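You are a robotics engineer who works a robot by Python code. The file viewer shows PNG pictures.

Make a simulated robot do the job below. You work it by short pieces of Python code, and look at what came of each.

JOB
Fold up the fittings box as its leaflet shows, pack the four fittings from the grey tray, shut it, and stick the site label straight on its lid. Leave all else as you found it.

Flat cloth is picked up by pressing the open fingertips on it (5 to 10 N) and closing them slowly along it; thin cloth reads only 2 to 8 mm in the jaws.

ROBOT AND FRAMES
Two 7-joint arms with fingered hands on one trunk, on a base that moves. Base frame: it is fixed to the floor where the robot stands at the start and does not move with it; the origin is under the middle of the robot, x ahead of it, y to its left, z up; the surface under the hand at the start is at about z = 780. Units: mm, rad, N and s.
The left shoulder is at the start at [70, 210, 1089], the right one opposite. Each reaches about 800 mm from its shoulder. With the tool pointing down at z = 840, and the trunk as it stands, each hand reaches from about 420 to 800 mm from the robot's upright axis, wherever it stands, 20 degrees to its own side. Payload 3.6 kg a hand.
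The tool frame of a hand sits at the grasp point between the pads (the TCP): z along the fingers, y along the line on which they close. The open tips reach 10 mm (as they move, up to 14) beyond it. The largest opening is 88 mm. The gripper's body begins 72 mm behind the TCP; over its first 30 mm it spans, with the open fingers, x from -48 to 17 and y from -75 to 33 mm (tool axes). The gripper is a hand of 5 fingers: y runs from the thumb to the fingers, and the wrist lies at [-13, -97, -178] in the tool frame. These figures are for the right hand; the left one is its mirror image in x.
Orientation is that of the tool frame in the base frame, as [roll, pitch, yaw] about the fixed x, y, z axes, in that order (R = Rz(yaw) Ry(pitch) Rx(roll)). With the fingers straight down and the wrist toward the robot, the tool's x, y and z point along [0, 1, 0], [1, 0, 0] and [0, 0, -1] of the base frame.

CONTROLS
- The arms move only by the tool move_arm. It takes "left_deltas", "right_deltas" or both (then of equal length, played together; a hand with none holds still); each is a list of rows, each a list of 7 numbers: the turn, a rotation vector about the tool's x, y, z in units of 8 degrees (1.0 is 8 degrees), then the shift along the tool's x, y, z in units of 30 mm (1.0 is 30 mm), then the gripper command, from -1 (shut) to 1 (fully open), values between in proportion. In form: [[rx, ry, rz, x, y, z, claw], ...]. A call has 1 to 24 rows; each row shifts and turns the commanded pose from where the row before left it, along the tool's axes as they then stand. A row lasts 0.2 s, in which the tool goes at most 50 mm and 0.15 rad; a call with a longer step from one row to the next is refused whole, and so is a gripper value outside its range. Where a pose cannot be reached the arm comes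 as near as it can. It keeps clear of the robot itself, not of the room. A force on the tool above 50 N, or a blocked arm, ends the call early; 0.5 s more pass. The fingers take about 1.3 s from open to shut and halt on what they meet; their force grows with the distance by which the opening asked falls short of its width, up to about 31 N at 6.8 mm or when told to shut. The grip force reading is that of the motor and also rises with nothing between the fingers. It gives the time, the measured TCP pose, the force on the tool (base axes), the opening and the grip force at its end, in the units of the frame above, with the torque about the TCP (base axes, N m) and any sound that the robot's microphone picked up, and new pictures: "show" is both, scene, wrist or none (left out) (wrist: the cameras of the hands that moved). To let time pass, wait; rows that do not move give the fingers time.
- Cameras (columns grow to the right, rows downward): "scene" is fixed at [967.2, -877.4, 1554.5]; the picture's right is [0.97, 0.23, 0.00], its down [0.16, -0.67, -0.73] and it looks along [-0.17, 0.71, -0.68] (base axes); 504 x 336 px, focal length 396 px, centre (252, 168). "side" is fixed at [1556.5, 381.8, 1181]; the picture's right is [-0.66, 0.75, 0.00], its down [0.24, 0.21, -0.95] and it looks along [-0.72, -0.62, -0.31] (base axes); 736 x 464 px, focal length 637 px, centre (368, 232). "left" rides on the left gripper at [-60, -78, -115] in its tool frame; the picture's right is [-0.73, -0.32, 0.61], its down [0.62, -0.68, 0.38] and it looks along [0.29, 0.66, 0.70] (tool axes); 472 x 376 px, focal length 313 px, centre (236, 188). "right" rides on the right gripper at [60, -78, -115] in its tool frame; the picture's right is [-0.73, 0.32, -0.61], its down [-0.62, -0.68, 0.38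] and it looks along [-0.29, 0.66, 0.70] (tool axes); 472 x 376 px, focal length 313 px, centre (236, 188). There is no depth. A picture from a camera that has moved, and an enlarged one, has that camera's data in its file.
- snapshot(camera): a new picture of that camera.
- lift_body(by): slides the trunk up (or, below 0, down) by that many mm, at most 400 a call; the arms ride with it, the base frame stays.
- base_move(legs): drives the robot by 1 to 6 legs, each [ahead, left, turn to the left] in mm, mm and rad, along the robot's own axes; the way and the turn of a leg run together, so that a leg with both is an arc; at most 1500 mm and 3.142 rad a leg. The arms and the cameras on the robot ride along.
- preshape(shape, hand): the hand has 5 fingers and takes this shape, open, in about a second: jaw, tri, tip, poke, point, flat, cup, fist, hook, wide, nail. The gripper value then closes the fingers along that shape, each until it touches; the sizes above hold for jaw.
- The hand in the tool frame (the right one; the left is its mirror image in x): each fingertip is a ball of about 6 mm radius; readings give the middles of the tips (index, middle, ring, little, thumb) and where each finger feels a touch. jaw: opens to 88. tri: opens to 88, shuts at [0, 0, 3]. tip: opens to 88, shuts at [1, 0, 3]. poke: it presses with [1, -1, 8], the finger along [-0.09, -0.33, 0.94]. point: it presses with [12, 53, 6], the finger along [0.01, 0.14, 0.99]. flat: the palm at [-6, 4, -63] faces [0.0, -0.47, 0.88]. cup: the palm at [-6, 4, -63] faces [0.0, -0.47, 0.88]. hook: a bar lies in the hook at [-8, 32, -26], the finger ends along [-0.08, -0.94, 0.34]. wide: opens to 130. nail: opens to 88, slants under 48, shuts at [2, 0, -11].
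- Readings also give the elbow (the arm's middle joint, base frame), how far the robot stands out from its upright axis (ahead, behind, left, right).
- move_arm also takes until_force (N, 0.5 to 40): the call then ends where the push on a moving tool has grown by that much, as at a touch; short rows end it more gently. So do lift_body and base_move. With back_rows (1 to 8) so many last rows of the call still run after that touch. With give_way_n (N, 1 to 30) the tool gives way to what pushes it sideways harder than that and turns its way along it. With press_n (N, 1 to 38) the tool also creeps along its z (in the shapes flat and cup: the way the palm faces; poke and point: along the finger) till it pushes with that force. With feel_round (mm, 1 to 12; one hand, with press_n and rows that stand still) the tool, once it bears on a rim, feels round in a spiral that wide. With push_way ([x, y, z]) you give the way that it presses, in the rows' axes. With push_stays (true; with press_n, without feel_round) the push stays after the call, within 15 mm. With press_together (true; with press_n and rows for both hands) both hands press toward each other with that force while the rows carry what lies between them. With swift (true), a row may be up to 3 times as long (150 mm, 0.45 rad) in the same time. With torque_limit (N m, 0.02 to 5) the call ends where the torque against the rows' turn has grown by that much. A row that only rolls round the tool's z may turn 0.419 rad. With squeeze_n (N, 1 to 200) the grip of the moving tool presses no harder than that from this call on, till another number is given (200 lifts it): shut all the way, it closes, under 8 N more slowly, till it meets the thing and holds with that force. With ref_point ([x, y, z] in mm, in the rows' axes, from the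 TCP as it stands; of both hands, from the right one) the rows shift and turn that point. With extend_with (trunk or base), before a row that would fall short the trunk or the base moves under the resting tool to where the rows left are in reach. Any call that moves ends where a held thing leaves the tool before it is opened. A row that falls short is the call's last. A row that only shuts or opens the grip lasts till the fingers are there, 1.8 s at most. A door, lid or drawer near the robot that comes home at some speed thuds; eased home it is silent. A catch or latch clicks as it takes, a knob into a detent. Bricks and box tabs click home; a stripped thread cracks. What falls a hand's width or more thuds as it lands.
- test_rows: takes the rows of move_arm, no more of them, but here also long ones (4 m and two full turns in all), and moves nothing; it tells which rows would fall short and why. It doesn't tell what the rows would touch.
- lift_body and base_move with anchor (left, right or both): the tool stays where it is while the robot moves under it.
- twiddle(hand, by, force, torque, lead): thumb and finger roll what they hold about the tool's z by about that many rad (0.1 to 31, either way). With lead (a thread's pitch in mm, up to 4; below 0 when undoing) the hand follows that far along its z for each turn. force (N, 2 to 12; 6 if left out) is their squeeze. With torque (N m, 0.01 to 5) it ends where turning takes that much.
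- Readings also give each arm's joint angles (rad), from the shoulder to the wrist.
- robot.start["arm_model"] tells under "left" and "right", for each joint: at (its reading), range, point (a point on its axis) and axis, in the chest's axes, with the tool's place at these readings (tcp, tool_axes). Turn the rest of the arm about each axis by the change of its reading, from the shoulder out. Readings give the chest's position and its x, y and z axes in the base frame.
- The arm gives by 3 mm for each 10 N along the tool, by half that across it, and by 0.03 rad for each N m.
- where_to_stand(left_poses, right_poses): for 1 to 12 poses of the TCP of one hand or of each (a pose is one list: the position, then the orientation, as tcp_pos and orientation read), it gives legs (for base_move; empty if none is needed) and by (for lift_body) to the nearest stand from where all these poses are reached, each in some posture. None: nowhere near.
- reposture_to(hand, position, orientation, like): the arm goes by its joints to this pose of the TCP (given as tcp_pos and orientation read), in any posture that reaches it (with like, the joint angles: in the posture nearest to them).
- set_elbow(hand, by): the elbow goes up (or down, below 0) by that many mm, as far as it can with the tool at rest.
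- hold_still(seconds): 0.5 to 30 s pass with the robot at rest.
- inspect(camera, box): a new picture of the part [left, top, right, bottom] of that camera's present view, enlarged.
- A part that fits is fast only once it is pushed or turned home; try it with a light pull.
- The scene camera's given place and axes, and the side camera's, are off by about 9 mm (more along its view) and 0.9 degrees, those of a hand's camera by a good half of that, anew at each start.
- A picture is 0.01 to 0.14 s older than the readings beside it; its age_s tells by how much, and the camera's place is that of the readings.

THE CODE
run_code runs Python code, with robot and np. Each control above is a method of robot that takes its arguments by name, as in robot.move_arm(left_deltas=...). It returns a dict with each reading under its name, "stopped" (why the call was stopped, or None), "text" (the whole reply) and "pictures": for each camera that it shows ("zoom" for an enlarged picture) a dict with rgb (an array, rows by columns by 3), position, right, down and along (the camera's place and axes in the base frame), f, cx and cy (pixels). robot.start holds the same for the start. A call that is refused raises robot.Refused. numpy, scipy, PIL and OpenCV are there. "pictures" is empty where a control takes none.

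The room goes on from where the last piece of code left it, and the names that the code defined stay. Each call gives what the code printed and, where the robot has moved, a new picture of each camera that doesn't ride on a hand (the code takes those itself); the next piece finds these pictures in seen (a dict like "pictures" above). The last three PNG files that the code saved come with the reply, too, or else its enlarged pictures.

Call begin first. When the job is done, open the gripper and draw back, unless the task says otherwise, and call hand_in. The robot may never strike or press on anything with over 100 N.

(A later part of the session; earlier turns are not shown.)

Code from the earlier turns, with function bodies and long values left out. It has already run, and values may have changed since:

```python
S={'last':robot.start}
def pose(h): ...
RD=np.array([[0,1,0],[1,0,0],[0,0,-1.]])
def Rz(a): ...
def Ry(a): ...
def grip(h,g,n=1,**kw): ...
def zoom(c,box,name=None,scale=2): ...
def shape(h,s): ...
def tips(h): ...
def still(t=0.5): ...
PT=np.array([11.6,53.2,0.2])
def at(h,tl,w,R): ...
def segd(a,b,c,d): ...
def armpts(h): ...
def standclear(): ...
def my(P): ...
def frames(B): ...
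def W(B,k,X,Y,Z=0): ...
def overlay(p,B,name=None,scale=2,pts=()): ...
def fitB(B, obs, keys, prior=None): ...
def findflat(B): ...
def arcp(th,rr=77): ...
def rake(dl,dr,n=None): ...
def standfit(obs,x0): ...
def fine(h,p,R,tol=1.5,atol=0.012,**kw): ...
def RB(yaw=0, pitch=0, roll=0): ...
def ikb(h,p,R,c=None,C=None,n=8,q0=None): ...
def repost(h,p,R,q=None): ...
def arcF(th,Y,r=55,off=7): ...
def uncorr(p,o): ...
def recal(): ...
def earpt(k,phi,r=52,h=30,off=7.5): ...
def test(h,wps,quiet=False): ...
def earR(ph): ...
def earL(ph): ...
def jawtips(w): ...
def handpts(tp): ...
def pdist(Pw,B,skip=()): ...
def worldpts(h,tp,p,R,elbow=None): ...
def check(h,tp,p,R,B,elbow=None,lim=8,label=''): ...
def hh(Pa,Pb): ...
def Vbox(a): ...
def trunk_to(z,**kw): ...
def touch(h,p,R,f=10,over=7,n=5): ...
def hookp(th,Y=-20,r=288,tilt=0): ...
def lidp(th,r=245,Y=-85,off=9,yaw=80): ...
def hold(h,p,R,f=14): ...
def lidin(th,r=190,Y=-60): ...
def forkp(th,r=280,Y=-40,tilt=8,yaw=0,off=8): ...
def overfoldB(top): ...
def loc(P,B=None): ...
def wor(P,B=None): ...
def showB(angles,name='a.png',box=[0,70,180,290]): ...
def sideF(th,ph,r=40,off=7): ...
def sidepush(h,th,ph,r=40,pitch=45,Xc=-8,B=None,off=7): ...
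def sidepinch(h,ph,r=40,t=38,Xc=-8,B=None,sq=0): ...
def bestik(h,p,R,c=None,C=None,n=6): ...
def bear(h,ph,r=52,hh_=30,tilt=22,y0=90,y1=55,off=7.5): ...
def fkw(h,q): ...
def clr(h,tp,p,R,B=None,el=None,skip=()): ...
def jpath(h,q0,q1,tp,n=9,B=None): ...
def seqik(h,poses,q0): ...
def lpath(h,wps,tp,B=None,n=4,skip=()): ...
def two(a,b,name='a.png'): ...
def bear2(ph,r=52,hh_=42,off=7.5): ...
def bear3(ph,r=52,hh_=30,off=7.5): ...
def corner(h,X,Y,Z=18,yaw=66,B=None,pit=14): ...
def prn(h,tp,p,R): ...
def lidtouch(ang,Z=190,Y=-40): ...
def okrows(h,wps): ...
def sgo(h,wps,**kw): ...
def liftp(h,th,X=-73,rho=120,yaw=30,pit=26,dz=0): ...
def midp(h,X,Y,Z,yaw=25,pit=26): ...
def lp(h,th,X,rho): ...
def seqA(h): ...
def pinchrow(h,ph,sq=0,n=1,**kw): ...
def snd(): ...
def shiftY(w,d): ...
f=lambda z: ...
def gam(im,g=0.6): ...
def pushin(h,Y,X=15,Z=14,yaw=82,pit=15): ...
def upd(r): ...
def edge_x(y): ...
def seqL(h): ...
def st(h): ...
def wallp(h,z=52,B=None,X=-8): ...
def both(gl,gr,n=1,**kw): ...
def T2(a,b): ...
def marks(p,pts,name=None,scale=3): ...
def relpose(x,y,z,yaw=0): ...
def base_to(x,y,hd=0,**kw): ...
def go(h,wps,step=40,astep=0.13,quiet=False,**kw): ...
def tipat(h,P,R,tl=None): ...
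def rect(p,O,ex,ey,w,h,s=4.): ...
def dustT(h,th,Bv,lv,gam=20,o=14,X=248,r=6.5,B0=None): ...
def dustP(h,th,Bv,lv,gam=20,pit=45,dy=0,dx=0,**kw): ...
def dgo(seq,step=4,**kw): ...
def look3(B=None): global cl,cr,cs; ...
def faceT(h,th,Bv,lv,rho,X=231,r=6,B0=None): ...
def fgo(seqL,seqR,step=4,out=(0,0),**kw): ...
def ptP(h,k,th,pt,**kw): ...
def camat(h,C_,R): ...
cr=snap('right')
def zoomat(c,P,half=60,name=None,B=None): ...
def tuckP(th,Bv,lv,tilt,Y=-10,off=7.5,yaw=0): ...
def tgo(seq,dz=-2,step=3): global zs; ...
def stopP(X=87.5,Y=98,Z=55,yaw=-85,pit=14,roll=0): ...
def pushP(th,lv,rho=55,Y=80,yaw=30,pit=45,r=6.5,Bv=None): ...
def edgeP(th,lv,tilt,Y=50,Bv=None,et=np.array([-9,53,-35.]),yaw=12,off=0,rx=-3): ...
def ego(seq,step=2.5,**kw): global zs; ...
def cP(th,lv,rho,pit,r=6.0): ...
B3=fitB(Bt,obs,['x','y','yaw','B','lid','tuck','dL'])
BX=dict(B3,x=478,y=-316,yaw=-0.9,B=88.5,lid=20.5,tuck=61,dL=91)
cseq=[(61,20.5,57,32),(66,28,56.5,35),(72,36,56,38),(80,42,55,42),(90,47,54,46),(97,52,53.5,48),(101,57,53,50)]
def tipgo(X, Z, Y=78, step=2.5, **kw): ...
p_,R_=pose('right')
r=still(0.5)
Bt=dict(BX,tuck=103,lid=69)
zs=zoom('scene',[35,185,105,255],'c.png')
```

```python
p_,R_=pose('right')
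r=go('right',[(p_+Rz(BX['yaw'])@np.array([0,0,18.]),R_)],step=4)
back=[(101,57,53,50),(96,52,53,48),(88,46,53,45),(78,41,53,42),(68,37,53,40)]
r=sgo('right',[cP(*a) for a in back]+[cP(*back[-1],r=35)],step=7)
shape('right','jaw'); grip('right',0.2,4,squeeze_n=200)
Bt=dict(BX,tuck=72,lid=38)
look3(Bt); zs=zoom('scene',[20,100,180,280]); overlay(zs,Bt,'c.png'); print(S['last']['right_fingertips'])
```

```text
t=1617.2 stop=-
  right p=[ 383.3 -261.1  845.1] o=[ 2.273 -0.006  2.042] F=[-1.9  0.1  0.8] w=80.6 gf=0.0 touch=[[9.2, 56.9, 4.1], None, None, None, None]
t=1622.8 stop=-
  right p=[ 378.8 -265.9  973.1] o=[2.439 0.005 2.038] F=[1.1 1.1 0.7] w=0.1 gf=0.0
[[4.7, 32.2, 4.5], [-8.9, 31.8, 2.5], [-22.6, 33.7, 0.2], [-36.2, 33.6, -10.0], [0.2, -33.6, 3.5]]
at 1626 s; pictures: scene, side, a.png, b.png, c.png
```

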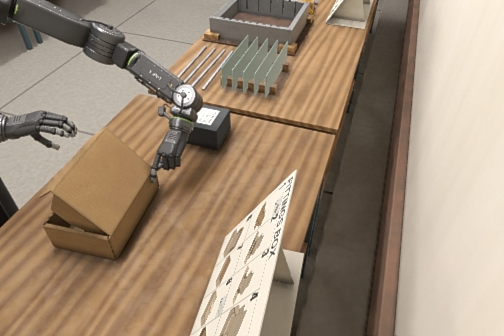

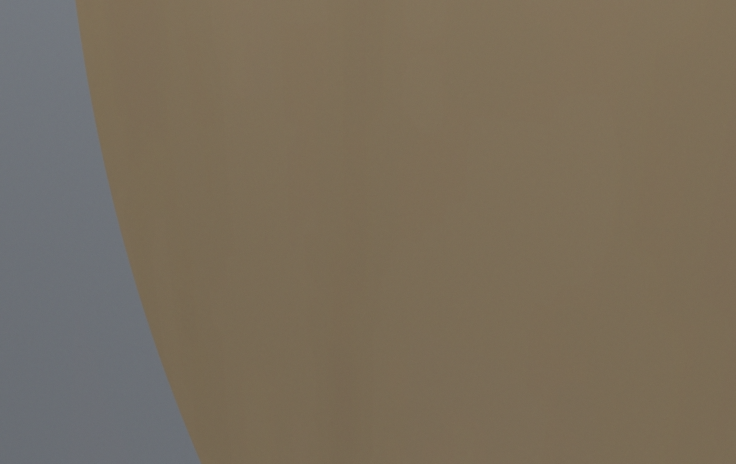

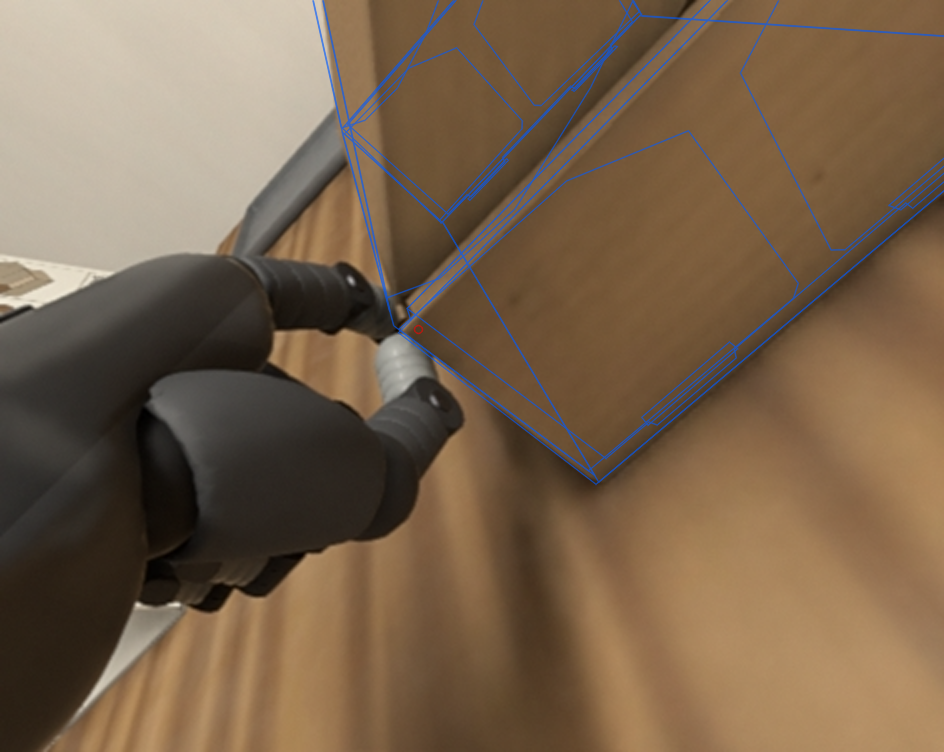

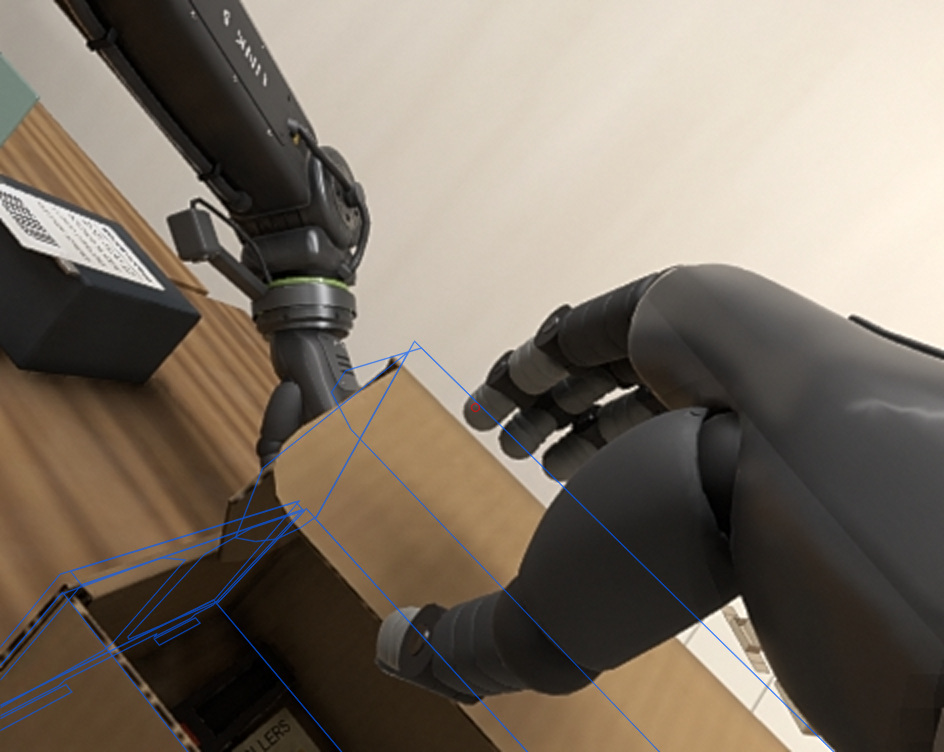

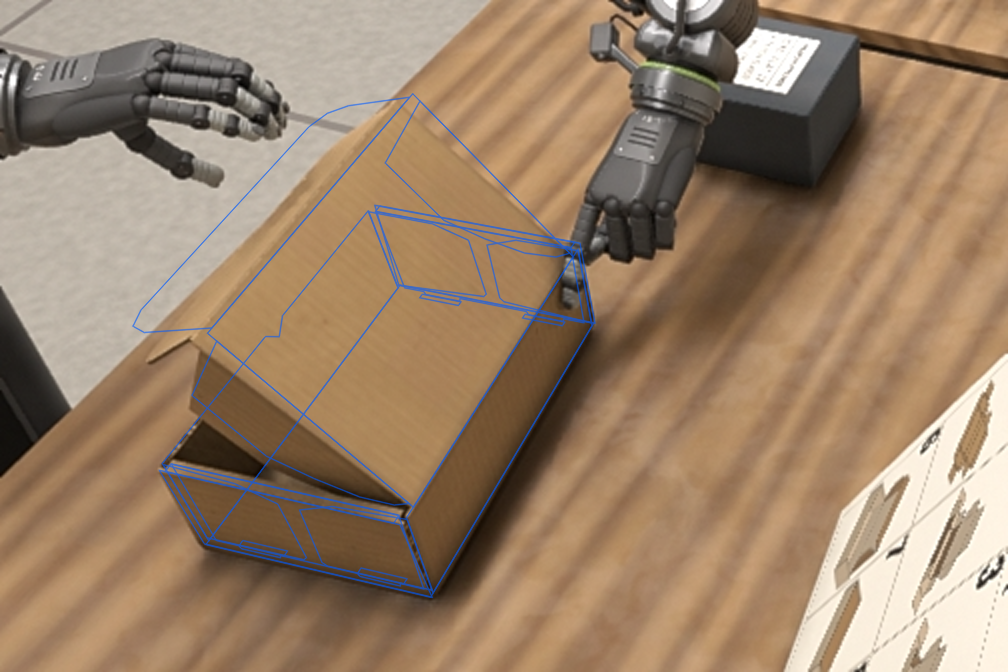

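```python
obs=[(zs,'lid',(310.5,-112),(191/2,340/2)),(zs,'lid',(310.5,112),(398/2,103/2)),(zs,'tuck',(376,-102),(148/2,362/2)),(zs,'dR',(280,-180.5),(190/2,408/2)),(cr,'lid',(310.5,112),(395/2,357/2)),(cr,'tuck',(376,102),(273/2,472/2))]
B3=fitB(Bt,obs,['lid','tuck'])
overlay(cr,B3,'b.png');overlay(zs,B3,'c.png')
BX=dict(B3)
TT=np.array([0,-33.2,3.5]); FT=np.array([[4.7,32.4,4],[-8.9,32.4,3],[-22.6,33,0.2],[-36,33.6,-10]])
def jawP(th,lv,rho,pit,Y=78,yaw=10,r=6.0):
    B=dict(BX,lid=lv,tuck=th); R=Rz(BX['yaw'])@Ry(-pit)@Rz(0)@RD if yaw==0 else RB(yaw,pit)
    return W(B,'tuck',310.5+rho,Y,-(1+r))-R@TT,R
def fingers_on_lid(p_,R_,th,lv):
    B=dict(BX,lid=lv,tuck=th); Rl,tl=frames(B)['lid']
    return [(Rl.T@(p_+R_@f_-tl)).round(0).tolist() for f_ in FT[:3]]
for th,lv,rho in ((BX['tuck'],BX['lid'],48),(90,50,47),(97,56,46),(100,62,45),(100,66,45),(98,70,45)):
    for pit in (25,35,45,50,55):
        p_,R_=jawP(th,lv,rho,pit); print((th,lv,pit),fingers_on_lid(p_,R_,th,lv),'thumb',loc(p_+R_@TT).round(0))
    print()
```

```text
{'lid': 43.7, 'tuck': 86.7} res mm [ 1.6  0.6  0.9 -0.4  1.4 -0.1  0.7  0.1 -2.6 -0.3 -2.  -3. ]
(86.7, 43.7, 25) [[302.0, 93.0, -14.0], [301.0, 80.0, -16.0], [302.0, 66.0, -19.0]] thumb [-64.  78. 167.]
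(86.7, 43.7, 35) [[313.0, 92.0, -16.0], [312.0, 79.0, -18.0], [313.0, 65.0, -21.0]] thumb [-64.  78. 167.]
(86.7, 43.7, 45) [[324.0, 91.0, -17.0], [323.0, 77.0, -19.0], [325.0, 63.0, -21.0]] thumb [-64.  78. 167.]
(86.7, 43.7, 50) [[330.0, 90.0, -16.0], [329.0, 76.0, -18.0], [330.0, 63.0, -20.0]] thumb [-64.  78. 167.]
(86.7, 43.7, 55) [[335.0, 89.0, -16.0], [335.0, 76.0, -17.0], [336.0, 62.0, -19.0]] thumb [-64.  78. 167.]

(90, 50, 25) [[292.0, 93.0, -12.0], [291.0, 80.0, -14.0], [292.0, 66.0, -17.0]] thumb [-71.  78. 149.]
(90, 50, 35) [[303.0, 92.0, -16.0], [302.0, 79.0, -17.0], [303.0, 65.0, -20.0]] thumb [-71.  78. 149.]
(90, 50, 45) [[314.0, 91.0, -17.0], [313.0, 77.0, -19.0], [314.0, 63.0, -21.0]] thumb [-71.  78. 149.]
(90, 50, 50) [[320.0, 90.0, -18.0], [319.0, 76.0, -19.0], [320.0, 63.0, -21.0]] thumb [-71.  78. 149.]
(90, 50, 55) [[325.0, 89.0, -17.0], [325.0, 76.0, -19.0], [326.0, 62.0, -21.0]] thumb [-71.  78. 149.]

(97, 56, 25) [[281.0, 93.0, -9.0], [279.0, 80.0, -11.0], [280.0, 66.0, -14.0]] thumb [-72.  78. 130.]
(97, 56, 35) [[291.0, 92.0, -14.0], [290.0, 79.0, -16.0], [290.0, 65.0, -19.0]] thumb [-72.  78. 130.]
(97, 56, 45) [[302.0, 91.0, -17.0], [301.0, 77.0, -19.0], [302.0, 63.0, -21.0]] thumb [-72.  78. 130.]
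(97, 56, 50) [[307.0, 90.0, -18.0], [306.0, 76.0, -19.0], [307.0, 63.0, -22.0]] thumb [-72.  78. 130.]
(97, 56, 55) [[313.0, 89.0, -18.0], [312.0, 76.0, -20.0], [313.0, 62.0, -22.0]] thumb [-72.  78. 130.]

(100, 62, 25) [[273.0, 93.0, -7.0], [271.0, 80.0, -8.0], [271.0, 66.0, -12.0]] thumb [-75.  78. 113.]
(100, 62, 35) [[282.0, 92.0, -13.0], [281.0, 79.0, -14.0], [281.0, 65.0, -17.0]] thumb [-75.  78. 113.]
(100, 62, 45) [[293.0, 91.0, -17.0], [292.0, 77.0, -18.0], [292.0, 63.0, -21.0]] thumb [-75.  78. 113.]
(100, 62, 50) [[298.0, 90.0, -18.0], [297.0, 76.0, -20.0], [298.0, 63.0, -22.0]] thumb [-75.  78. 113.]
(100, 62, 55) [[304.0, 89.0, -19.0], [303.0, 76.0, -20.0], [304.0, 62.0, -22.0]] thumb [-75.  78. 113.]

(100, 66, 25) [[269.0, 93.0, -4.0], [268.0, 80.0, -6.0], [267.0, 66.0, -9.0]] thumb [-77.  78. 102.]
(100, 66, 35) [[278.0, 92.0, -11.0], [277.0, 79.0, -12.0], [277.0, 65.0, -15.0]] thumb [-77.  78. 102.]
(100, 66, 45) [[289.0, 91.0, -15.0], [287.0, 77.0, -17.0], [288.0, 63.0, -19.0]] thumb [-77.  78. 102.]
(100, 66, 50) [[294.0, 90.0, -17.0], [293.0, 76.0, -18.0], [293.0, 63.0, -21.0]] thumb [-77.  78. 102.]
(100, 66, 55) [[300.0, 89.0, -18.0], [298.0, 76.0, -20.0], [299.0, 62.0, -22.0]] thumb [-77.  78. 102.]

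(98, 70, 25) [[267.0, 93.0, -1.0], [266.0, 80.0, -3.0], [265.0, 66.0, -6.0]] thumb [-80.  78.  92.]
(98, 70, 35) [[276.0, 92.0, -8.0], [275.0, 79.0, -10.0], [274.0, 65.0, -13.0]] thumb [-80.  78.  92.]
(98, 70, 45) [[286.0, 91.0, -14.0], [285.0, 77.0, -15.0], [285.0, 63.0, -18.0]] thumb [-80.  78.  92.]
(98, 70, 50) [[291.0, 90.0, -16.0], [290.0, 76.0, -17.0], [290.0, 63.0, -20.0]] thumb [-80.  78.  92.]
(98, 70, 55) [[297.0, 89.0, -18.0], [295.0, 76.0, -19.0], [296.0, 62.0, -21.0]] thumb [-80.  78.  92.]
at 1626 s; pictures: b.png, c.png
```

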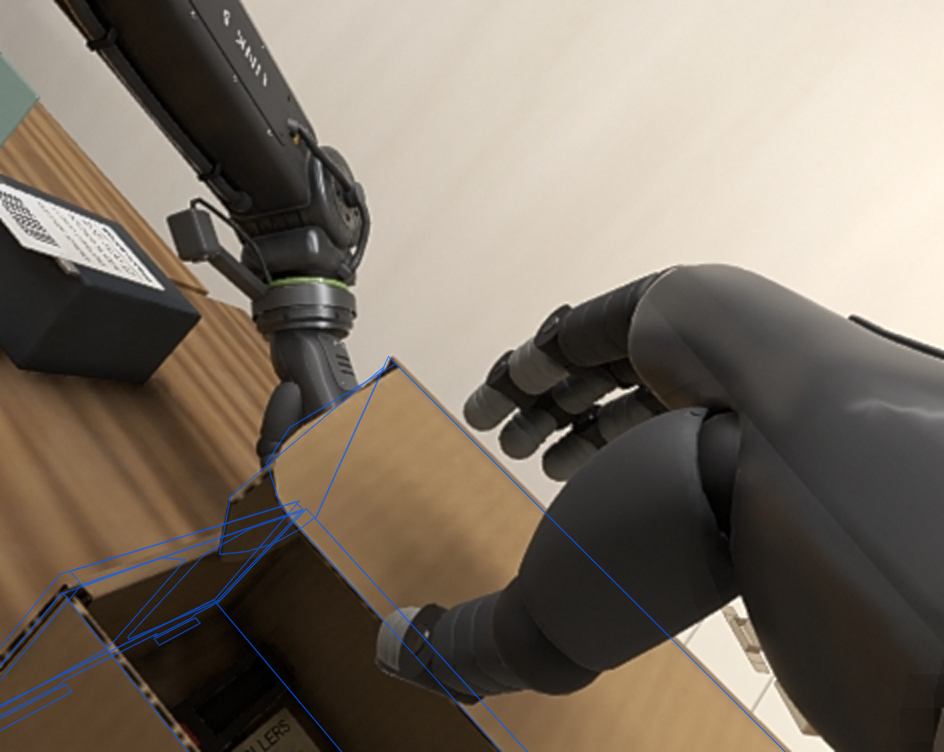

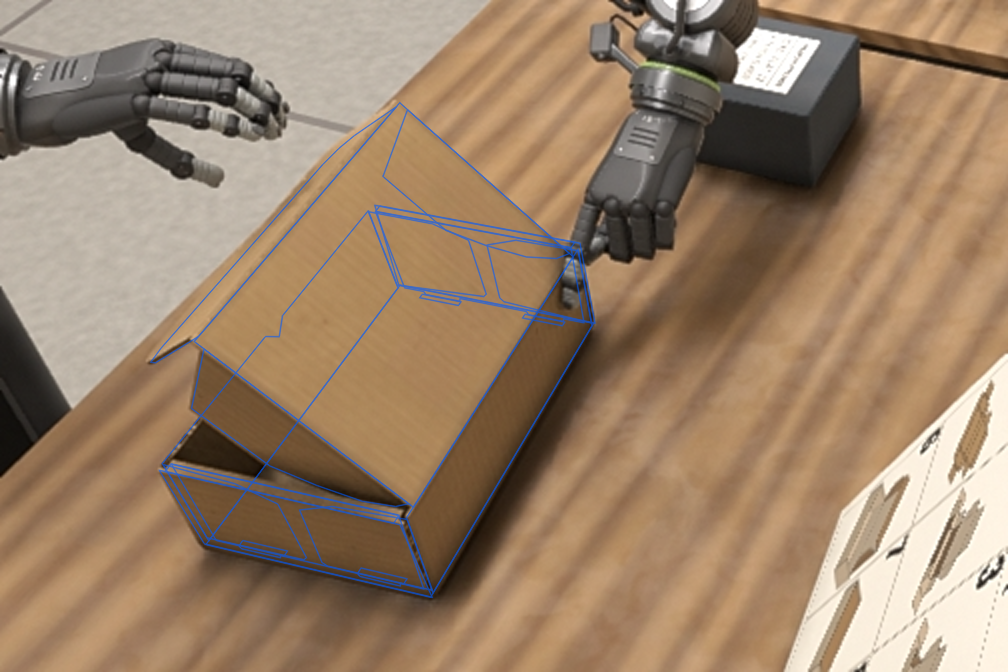

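```python
grip('right',0.04,3)
TT=np.array([0,-29.6,3.5]); FT=np.array([[4.7,28.8,4],[-8.9,28.8,3],[-22.6,29.4,0.2],[-36,30,-10]])
print(S['last']['right_fingertips'])
jseq=[(86.7,43.7,50,18),(91,49,50,25),(97,55,50,33),(101,60,50,40),(101.5,62,50,42)]
for a in jseq+[(101,66,50,44),(100,69,50,45)]:
    p_,R_=jawP(*a); B_=dict(BX,tuck=a[0],lid=a[1])
    print(a,fingers_on_lid(p_,R_,a[0],a[1]),'thumb',loc(p_+R_@TT).round(0),'edge',loc(W(B_,'tuck',382,78,-1)).round(1),clr('right',np.vstack([FT,TT]),p_,R_,B_,skip=('tuck','lid')))
p0_,R0_=jawP(*jseq[0])
pre=[(p0_-R0_[:,2]*40+[0,0,10],R0_),(p0_-R0_[:,2]*10,R0_)]
print(okrows('right',pre+[jawP(*a) for a in jseq+[(100,69,50,45)]])); lpath('right',pre,np.vstack([FT,TT]),BX)
```

```text
[[4.6, 28.7, 4.5], [-9.5, 28.3, 3.6], [-22.3, 29.6, -0.3], [-36.3, 30.8, -10.6], [-0.4, -30.1, 3.3]]
(86.7, 43.7, 50, 18) [[297.0, 92.0, -2.0], [296.0, 79.0, -4.0], [297.0, 65.0, -8.0]] thumb [-66.  78. 166.] edge [-78.7  78.  147.4] ('dL', 13, 0, 160)
(91, 49, 50, 25) [[295.0, 92.0, -3.0], [294.0, 78.0, -5.0], [295.0, 65.0, -8.0]] thumb [-71.  78. 149.] edge [-80.6  78.  128.6] ('dL', 13, 0, 143)
(97, 55, 50, 33) [[292.0, 91.0, -3.0], [291.0, 78.0, -5.0], [291.0, 64.0, -8.0]] thumb [-73.  78. 129.] edge [-78.8  78.  107.3] ('dL', 14, 0, 124)
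(101, 60, 50, 40) [[290.0, 90.0, -4.0], [289.0, 77.0, -6.0], [289.0, 63.0, -8.0]] thumb [-74.  78. 114.] edge [-76.3  78.   91.3] ('dL', 15, 0, 108)
(101.5, 62, 50, 42) [[290.0, 90.0, -4.0], [289.0, 77.0, -6.0], [289.0, 63.0, -8.0]] thumb [-75.  78. 108.] edge [-76.1  78.   85.6] ('dL', 15, 0, 103)
(101, 66, 50, 44) [[288.0, 90.0, -3.0], [287.0, 76.0, -5.0], [287.0, 63.0, -7.0]] thumb [-77.  78.  97.] edge [-76.8  78.   74.8] ('F', 13, 4, 92)
(100, 69, 50, 45) [[287.0, 90.0, -3.0], [286.0, 76.0, -4.0], [286.0, 63.0, -7.0]] thumb [-79.  78.  89.] edge [-77.7  78.   66.8] ('F', 5, 4, 84)
(False, "right hand would fall short: row 1, 2, 3 (row 1: the arm would meet the robot's body; short by 16.0 mm and 0.122 rad; another posture of the arm reaches the last pose; with extend_with the robot looks for a place from which the rows are in reach)\nright fingertips at the last pose, as now bent (base frame): [[441.0, -226.0, 911.0], [443.0, -240.0, 912.0], [444.0, -254.0, 915.0], [439.0, -268.0, 923.0], [400.0, -238.0, 870.0]]")
[('lid', 30, 1, 175), ('lid', -1, 0, 170)]
at 1627 s; pictures: scene, side
```

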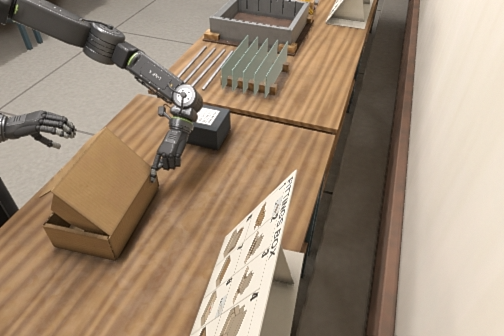

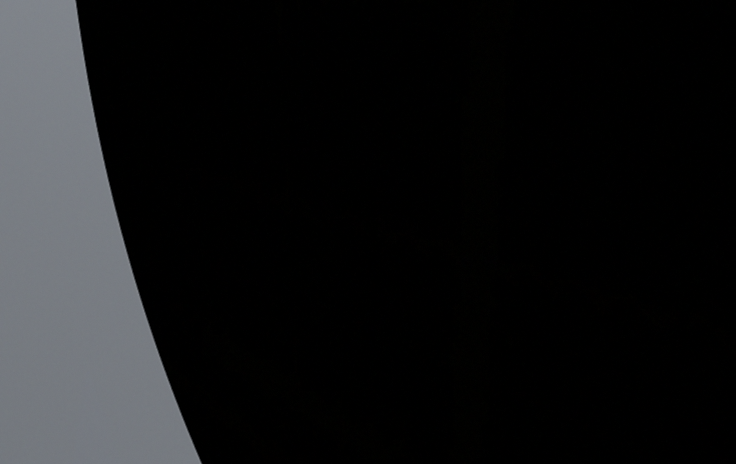

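```python
def jawP(th,lv,rho,pit,Y=68,yaw=25,r=6.0):
    B=dict(BX,lid=lv,tuck=th); R=Rz(BX['yaw'])@Ry(-pit*0.35)@Rz(yaw)@Ry(-pit*0.65)@RD
    return W(B,'tuck',310.5+rho,Y,-(1+r))-R@TT,R
for gg in (0.2,):
  hw=28.2+22*gg
  TT=np.array([0,-hw-0.5,3.5]); FT=np.array([[4.7,hw-0.3,4],[-8.9,hw-0.3,3],[-22.6,hw+.3,0.2],[-36,hw+1,-10]])
  jseq=[(86.7,43.7,50,24),(91,49,50,30),(97,55,50,37),(101,60,50,43),(101.5,62,50,45)]
  for a in jseq+[(101,66,50,47),(100,69,50,48)]:
    p_,R_=jawP(*a); B_=dict(BX,tuck=a[0],lid=a[1])
    print(a,fingers_on_lid(p_,R_,a[0],a[1]),'thumb',loc(p_+R_@TT).round(0),clr('right',np.vstack([FT,TT]),p_,R_,B_,skip=('tuck','lid')))
  p0_,R0_=jawP(*jseq[0])
  pre=[(p0_-R0_[:,2]*30+[0,0,5],R0_),(p0_-R0_[:,2]*12,R0_)]
  print(okrows('right',pre+[jawP(*a) for a in jseq+[(100,69,50,48)]])); lpath('right',pre,np.vstack([FT,TT]),BX)
```

```text
(86.7, 43.7, 50, 24) [[304.0, 99.0, -6.0], [302.0, 86.0, -11.0], [301.0, 74.0, -17.0]] thumb [-66.  68. 166.] ('dL', 7, 0, 160)
(91, 49, 50, 30) [[301.0, 98.0, -6.0], [299.0, 86.0, -11.0], [298.0, 73.0, -17.0]] thumb [-71.  68. 149.] ('dL', 8, 0, 143)
(97, 55, 50, 37) [[297.0, 98.0, -6.0], [294.0, 85.0, -11.0], [293.0, 72.0, -17.0]] thumb [-73.  68. 129.] ('dL', 9, 0, 124)
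(101, 60, 50, 43) [[295.0, 97.0, -7.0], [292.0, 84.0, -12.0], [290.0, 72.0, -17.0]] thumb [-74.  68. 114.] ('dL', 10, 0, 108)
(101.5, 62, 50, 45) [[295.0, 96.0, -7.0], [291.0, 84.0, -12.0], [290.0, 71.0, -17.0]] thumb [-75.  68. 108.] ('dL', 10, 0, 103)
(101, 66, 50, 47) [[293.0, 96.0, -7.0], [290.0, 84.0, -11.0], [288.0, 71.0, -16.0]] thumb [-77.  68.  97.] ('dL', 10, 0, 92)
(100, 69, 50, 48) [[292.0, 96.0, -6.0], [288.0, 83.0, -10.0], [286.0, 71.0, -16.0]] thumb [-79.  68.  89.] ('F', 5, 4, 84)
(True, 'every row is in reach\nright fingertips at the last pose, as now bent (base frame): [[436.0, -221.0, 914.0], [441.0, -234.0, 916.0], [445.0, -247.0, 921.0], [444.0, -261.0, 930.0], [402.0, -247.0, 873.0]]')
[('tuck', 24, 1, 170), ('lid', 4, 0, 171)]
at 1627 s; pictures: scene, side
```

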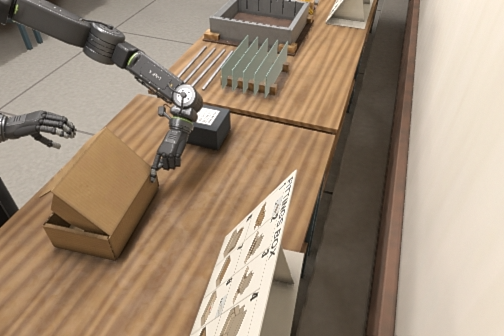

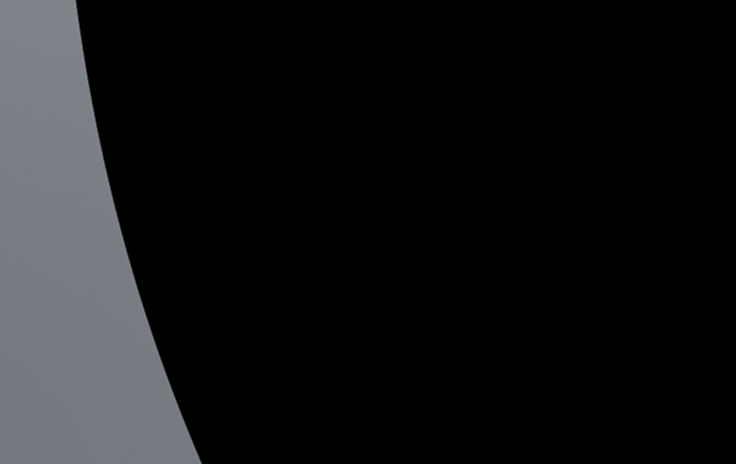

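```python
grip('right',0.2,3)
jseq=[(86.7,43.7,50,23),(91,49,50,28),(97,55,50,35),(102,59,50,41),(103,61.5,50,43)]
JP=lambda a: jawP(*a,Y=65)
p0_,R0_=JP(jseq[0])
pre=[(p0_-R0_[:,2]*30+[0,0,5],R0_),(p0_-R0_[:,2]*12,R0_)]
r=sgo('right',pre,step=12); fine('right',*pre[-1])
r=sgo('right',[JP(a) for a in jseq],step=6,astep=0.05)
r=still(0.5); print(r['right_mean force'],r['left_mean force'],loc(tips('right')[4]),loc(JP(jseq[-1])[0]+JP(jseq[-1])[1]@TT),r.get('right_touch'))
Bt=dict(BX,tuck=101,lid=61.5)
look3(Bt); zs=zoom('scene',[35,185,105,255]); overlay(zs,Bt,'c.png')
```

```text
t=1629.8 stop=-
  right p=[ 435.6 -239.3  972.8] o=[2.753 0.056 1.994] F=[0.6 0.7 0. ] w=53.7 gf=0.1
t=1633.0 stop=-
  right p=[ 424.2 -238.2  915.2] o=[2.421 0.115 1.973] F=[-2.  -0.3  1.4] w=52.4 gf=0.0 touch=[None, None, None, None, [-3.8, -33.0, 8.3]]
[-2.0, 0.52, 1.07] [0.06, -0.12, 0.13] [-74.905  64.972 109.988] [-73.652  65.    108.705] [None, None, None, None, [-3.4, -31.9, 8.1]]
at 1633 s; pictures: scene, side, a.png, b.png, c.png
```

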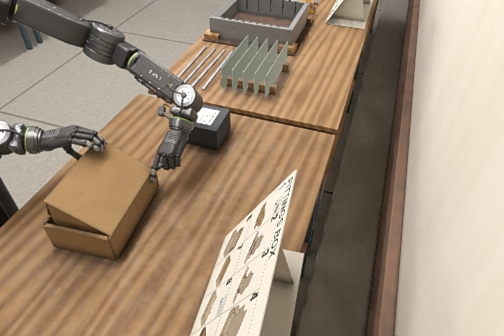

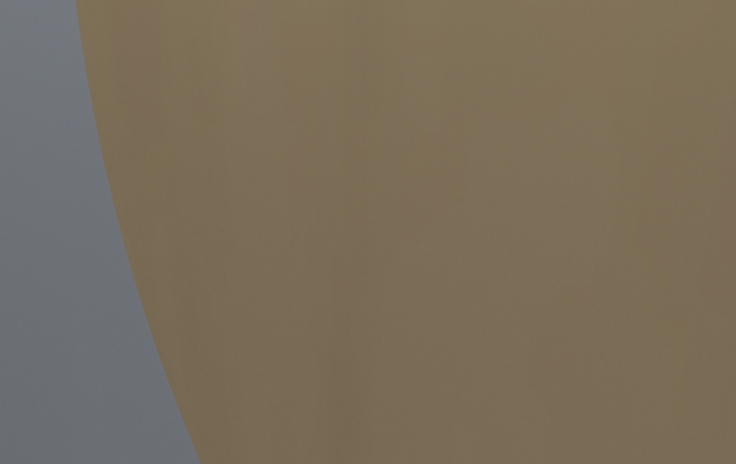

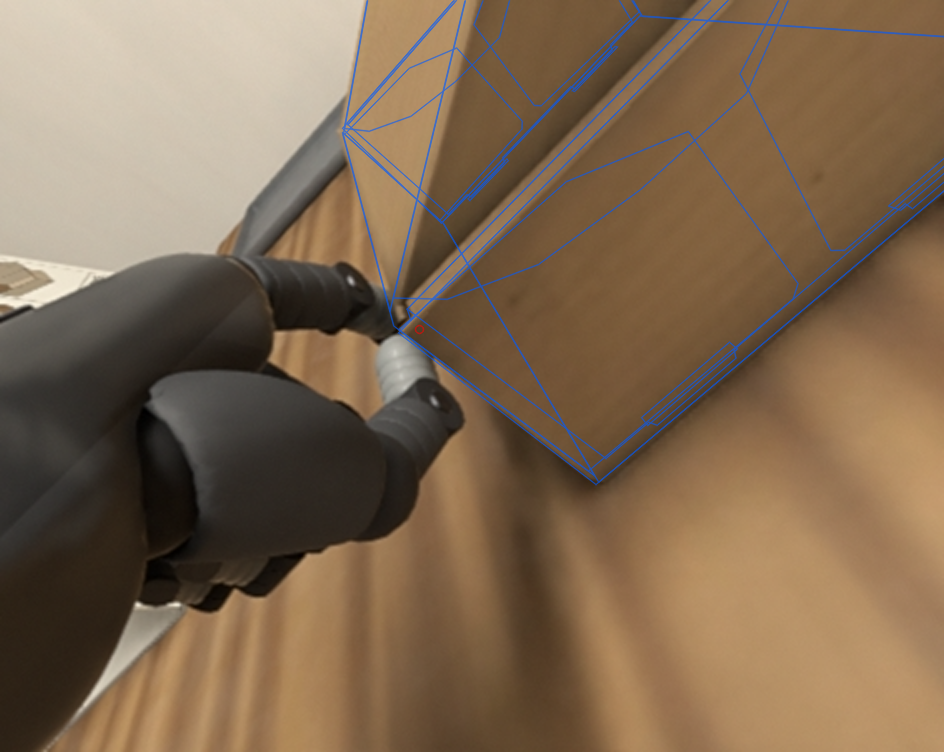

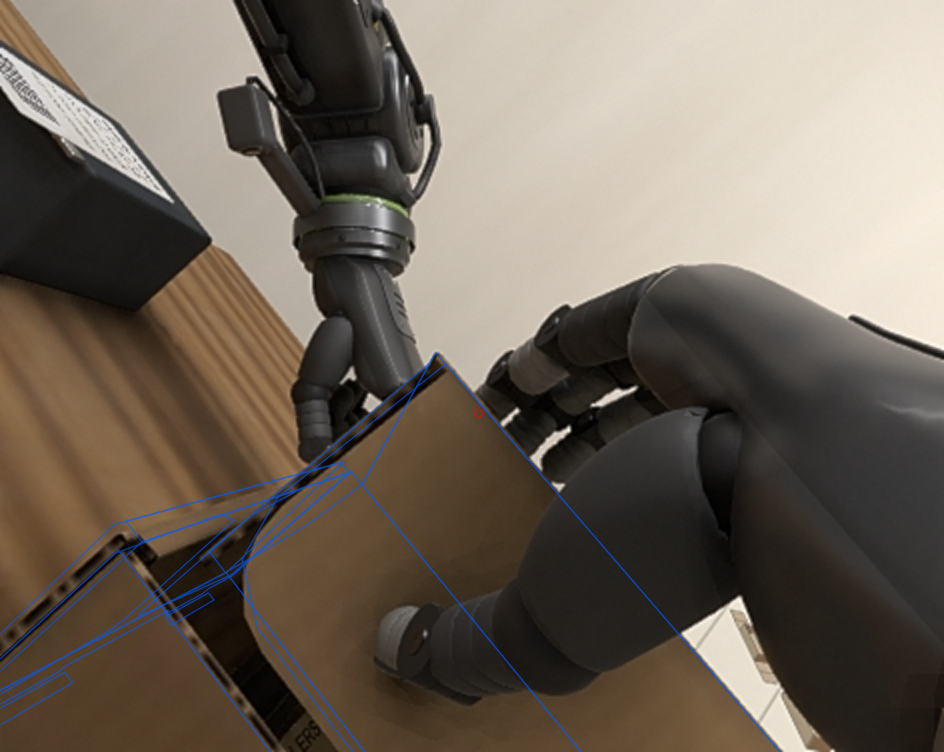

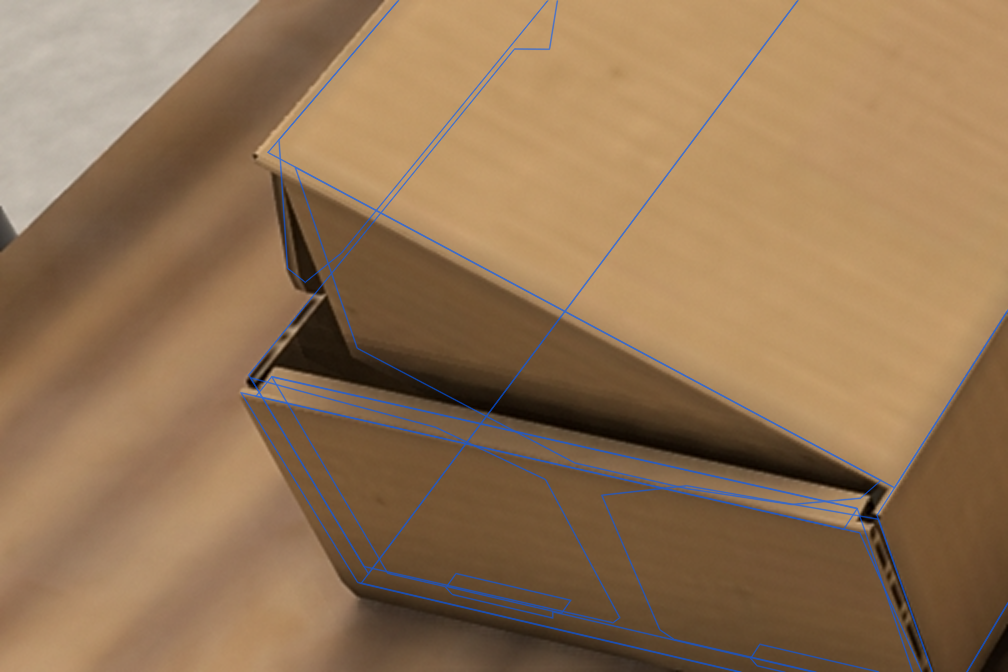

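```python
r=go('right',[JP((103,64,50,44)),JP((102.5,67,50,45)),JP((101.5,69.5,50,46))],step=2.5,until_force=6)
r=still(0.5); print(r['right_mean force'],r['left_mean force'],loc(tips('right')[4]),r.get('right_touch'))
Bt=dict(BX,tuck=101,lid=69)
look3(Bt); zs=zoom('scene',[35,185,105,255]); overlay(zs,Bt,'c.png')
```

```text
t=1636.2 stop=-
  right p=[ 420.  -238.2  894.8] o=[2.357 0.11  1.981] F=[-1.7 -0.2  2.3] w=53.0 gf=0.1 touch=[[5.7, 28.2, 6.3], None, None, None, [-2.0, -30.9, 6.8]]
[-1.07, -0.4, 1.17] [0.46, 0.08, -0.02] [-77.858  65.108  88.803] [[6.6, 27.8, 5.5], None, None, None, [-2.1, -32.1, 7.3]]
at 1637 s; pictures: scene, side, a.png, b.png, c.png
```

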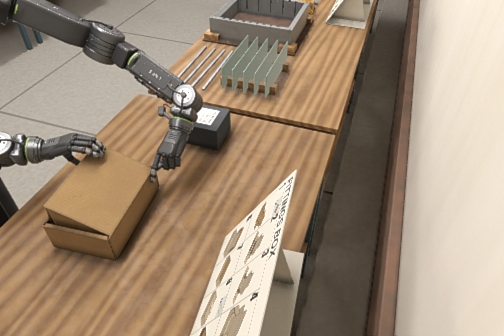

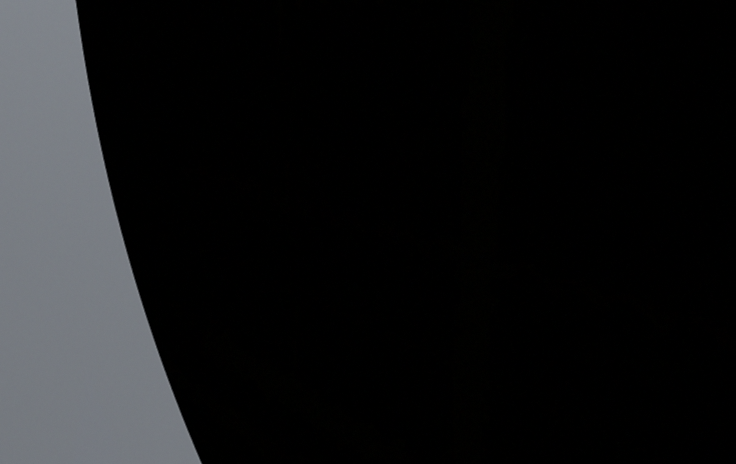

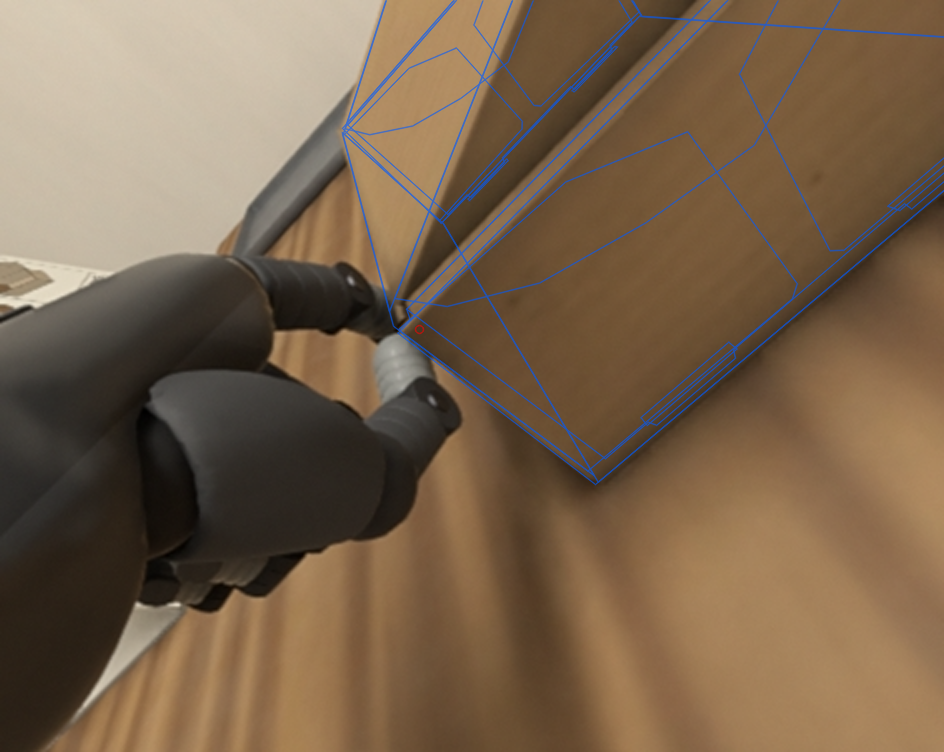

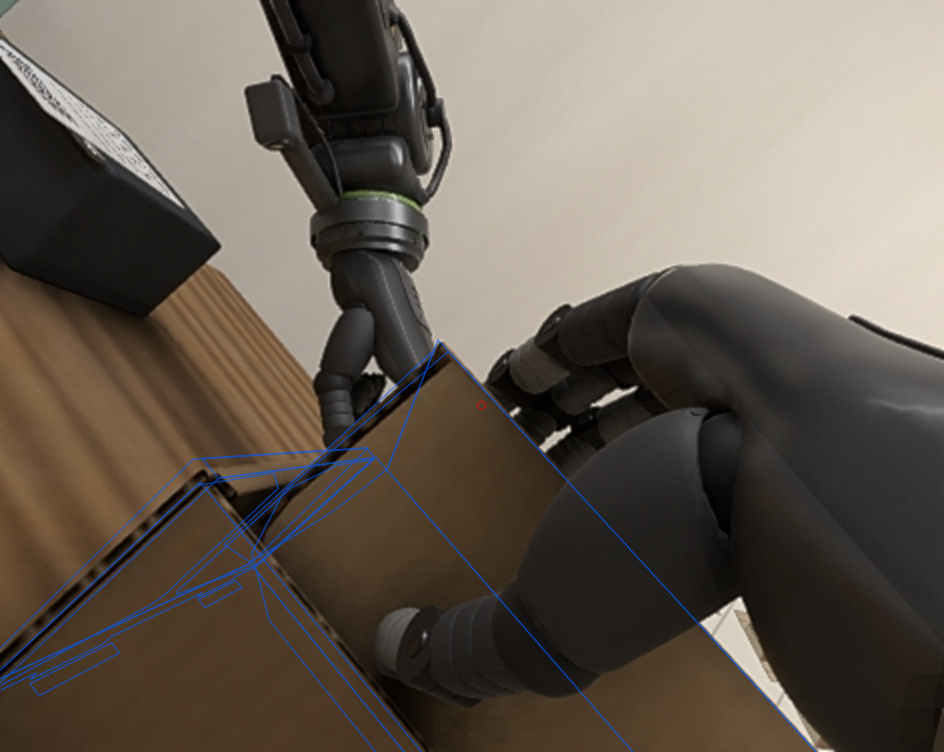

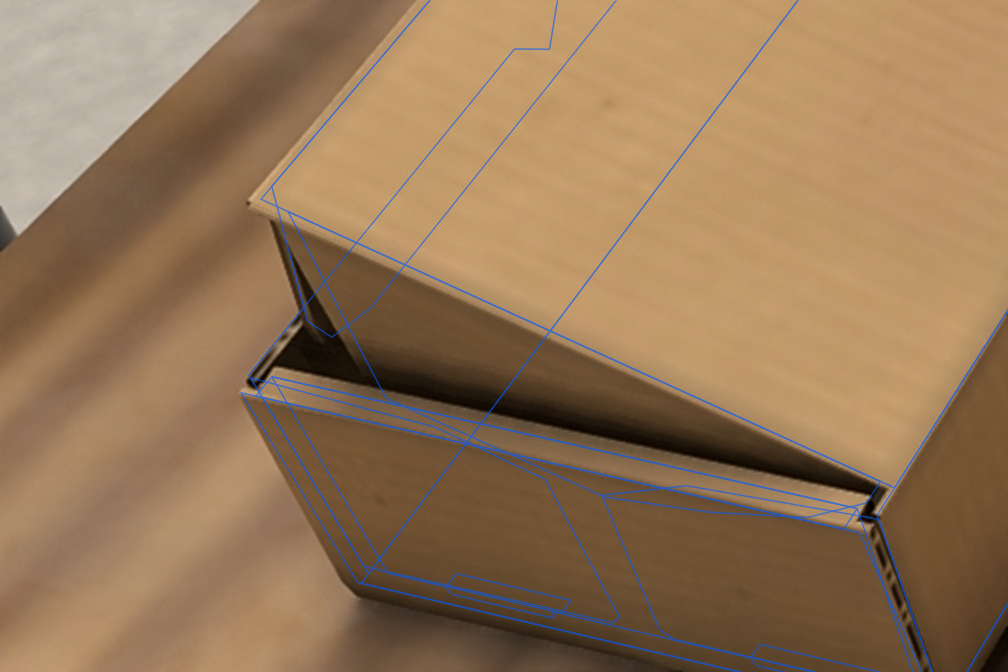

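```python
Rl,tl=frames(Bt)['lid']; ip=Rl.T@(tips('right')[0]-tl); print(ip)
IT=np.array(S['last']['right_fingertips'][0])
def lidP(lv,pit,pt=None,yaw=25):
    R=Rz(BX['yaw'])@Ry(-pit*0.35)@Rz(yaw)@Ry(-pit*0.65)@RD
    return W(dict(BX,lid=lv),'lid',*(ip if pt is None else pt))-R@IT,R
wr=[lidP(69,46),lidP(69.5,34),lidP(71,24),lidP(76,18),lidP(82,14),lidP(87,12)]
print(okrows('right',wr+[lidP(93,10)])); print([loc(w_[0]+w_[1]@TT).round(0) for w_ in wr])
```

```text
[288.687  94.195  -5.502]
(True, 'every row is in reach\nright fingertips at the last pose, as now bent (base frame): [[429.0, -222.0, 861.0], [434.0, -235.0, 861.0], [440.0, -248.0, 865.0], [444.0, -260.0, 875.0], [372.0, -253.0, 851.0]]')
[array([-78.,  65.,  88.]), array([-86.,  64.,  97.]), array([-93.,  63., 103.]), array([-99.,  62.,  99.]), array([-104.,   62.,   90.]), array([-107.,   62.,   80.])]
at 1637 s; pictures: scene, side
```

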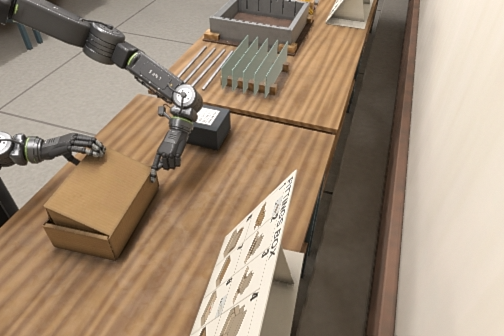

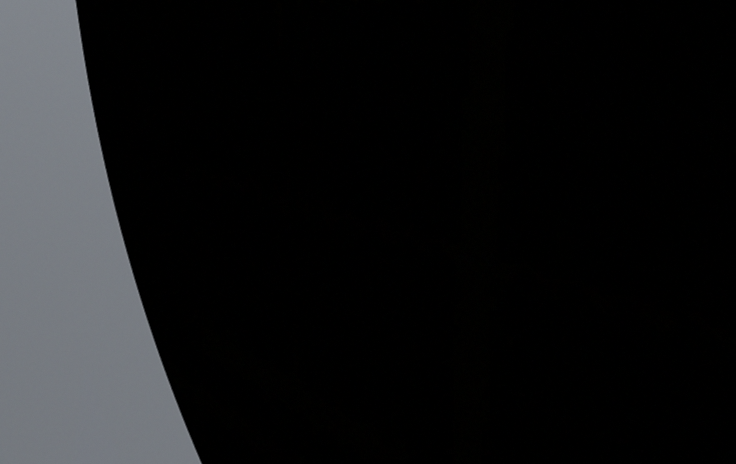

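```python
r=go('right',wr[1:],step=4,astep=0.05,until_force=7)
if not r['stopped']:
    r=go('right',[lidP(91.5,10),lidP(95,10)],step=1.5,until_force=4)
r=still(0.5); print(r['right_mean force'],r['left_mean force'],loc(tips('right')[0]),r.get('right_touch'))
Bt=dict(BX,tuck=88,lid=91.5)
look3(Bt); zs=zoom('scene',[30,140,170,270],'c.png')
```

```text
t=1640.9 stop=-
  right p=[ 402.9 -239.8  871.8] o=[2.94  0.034 1.989] F=[-0.7  0.4  1.3] w=52.2 gf=0.0 touch=[[9.5, 34.4, 9.7], [-5.7, 31.7, 9.8], None, None, None]
t=1643.7 stop=stopped in row 12 (right hand): the force on the tool changed by as much as was asked; the commanded pose now 
  right p=[ 401.1 -239.6  861.5] o=[2.967 0.03  1.99 ] F=[ 0.1 -1.   3.2] w=52.5 gf=0.1 touch=[None, [-6.8, 32.6, 10.0], None, None, None]
[0.33, -0.9, 2.77] [0.35, 0.18, -0.03] [-52.139  94.2    83.892] [None, [-6.1, 32.7, 10.1], None, None, None]
at 1644 s; pictures: scene, side, a.png, b.png, c.png
```

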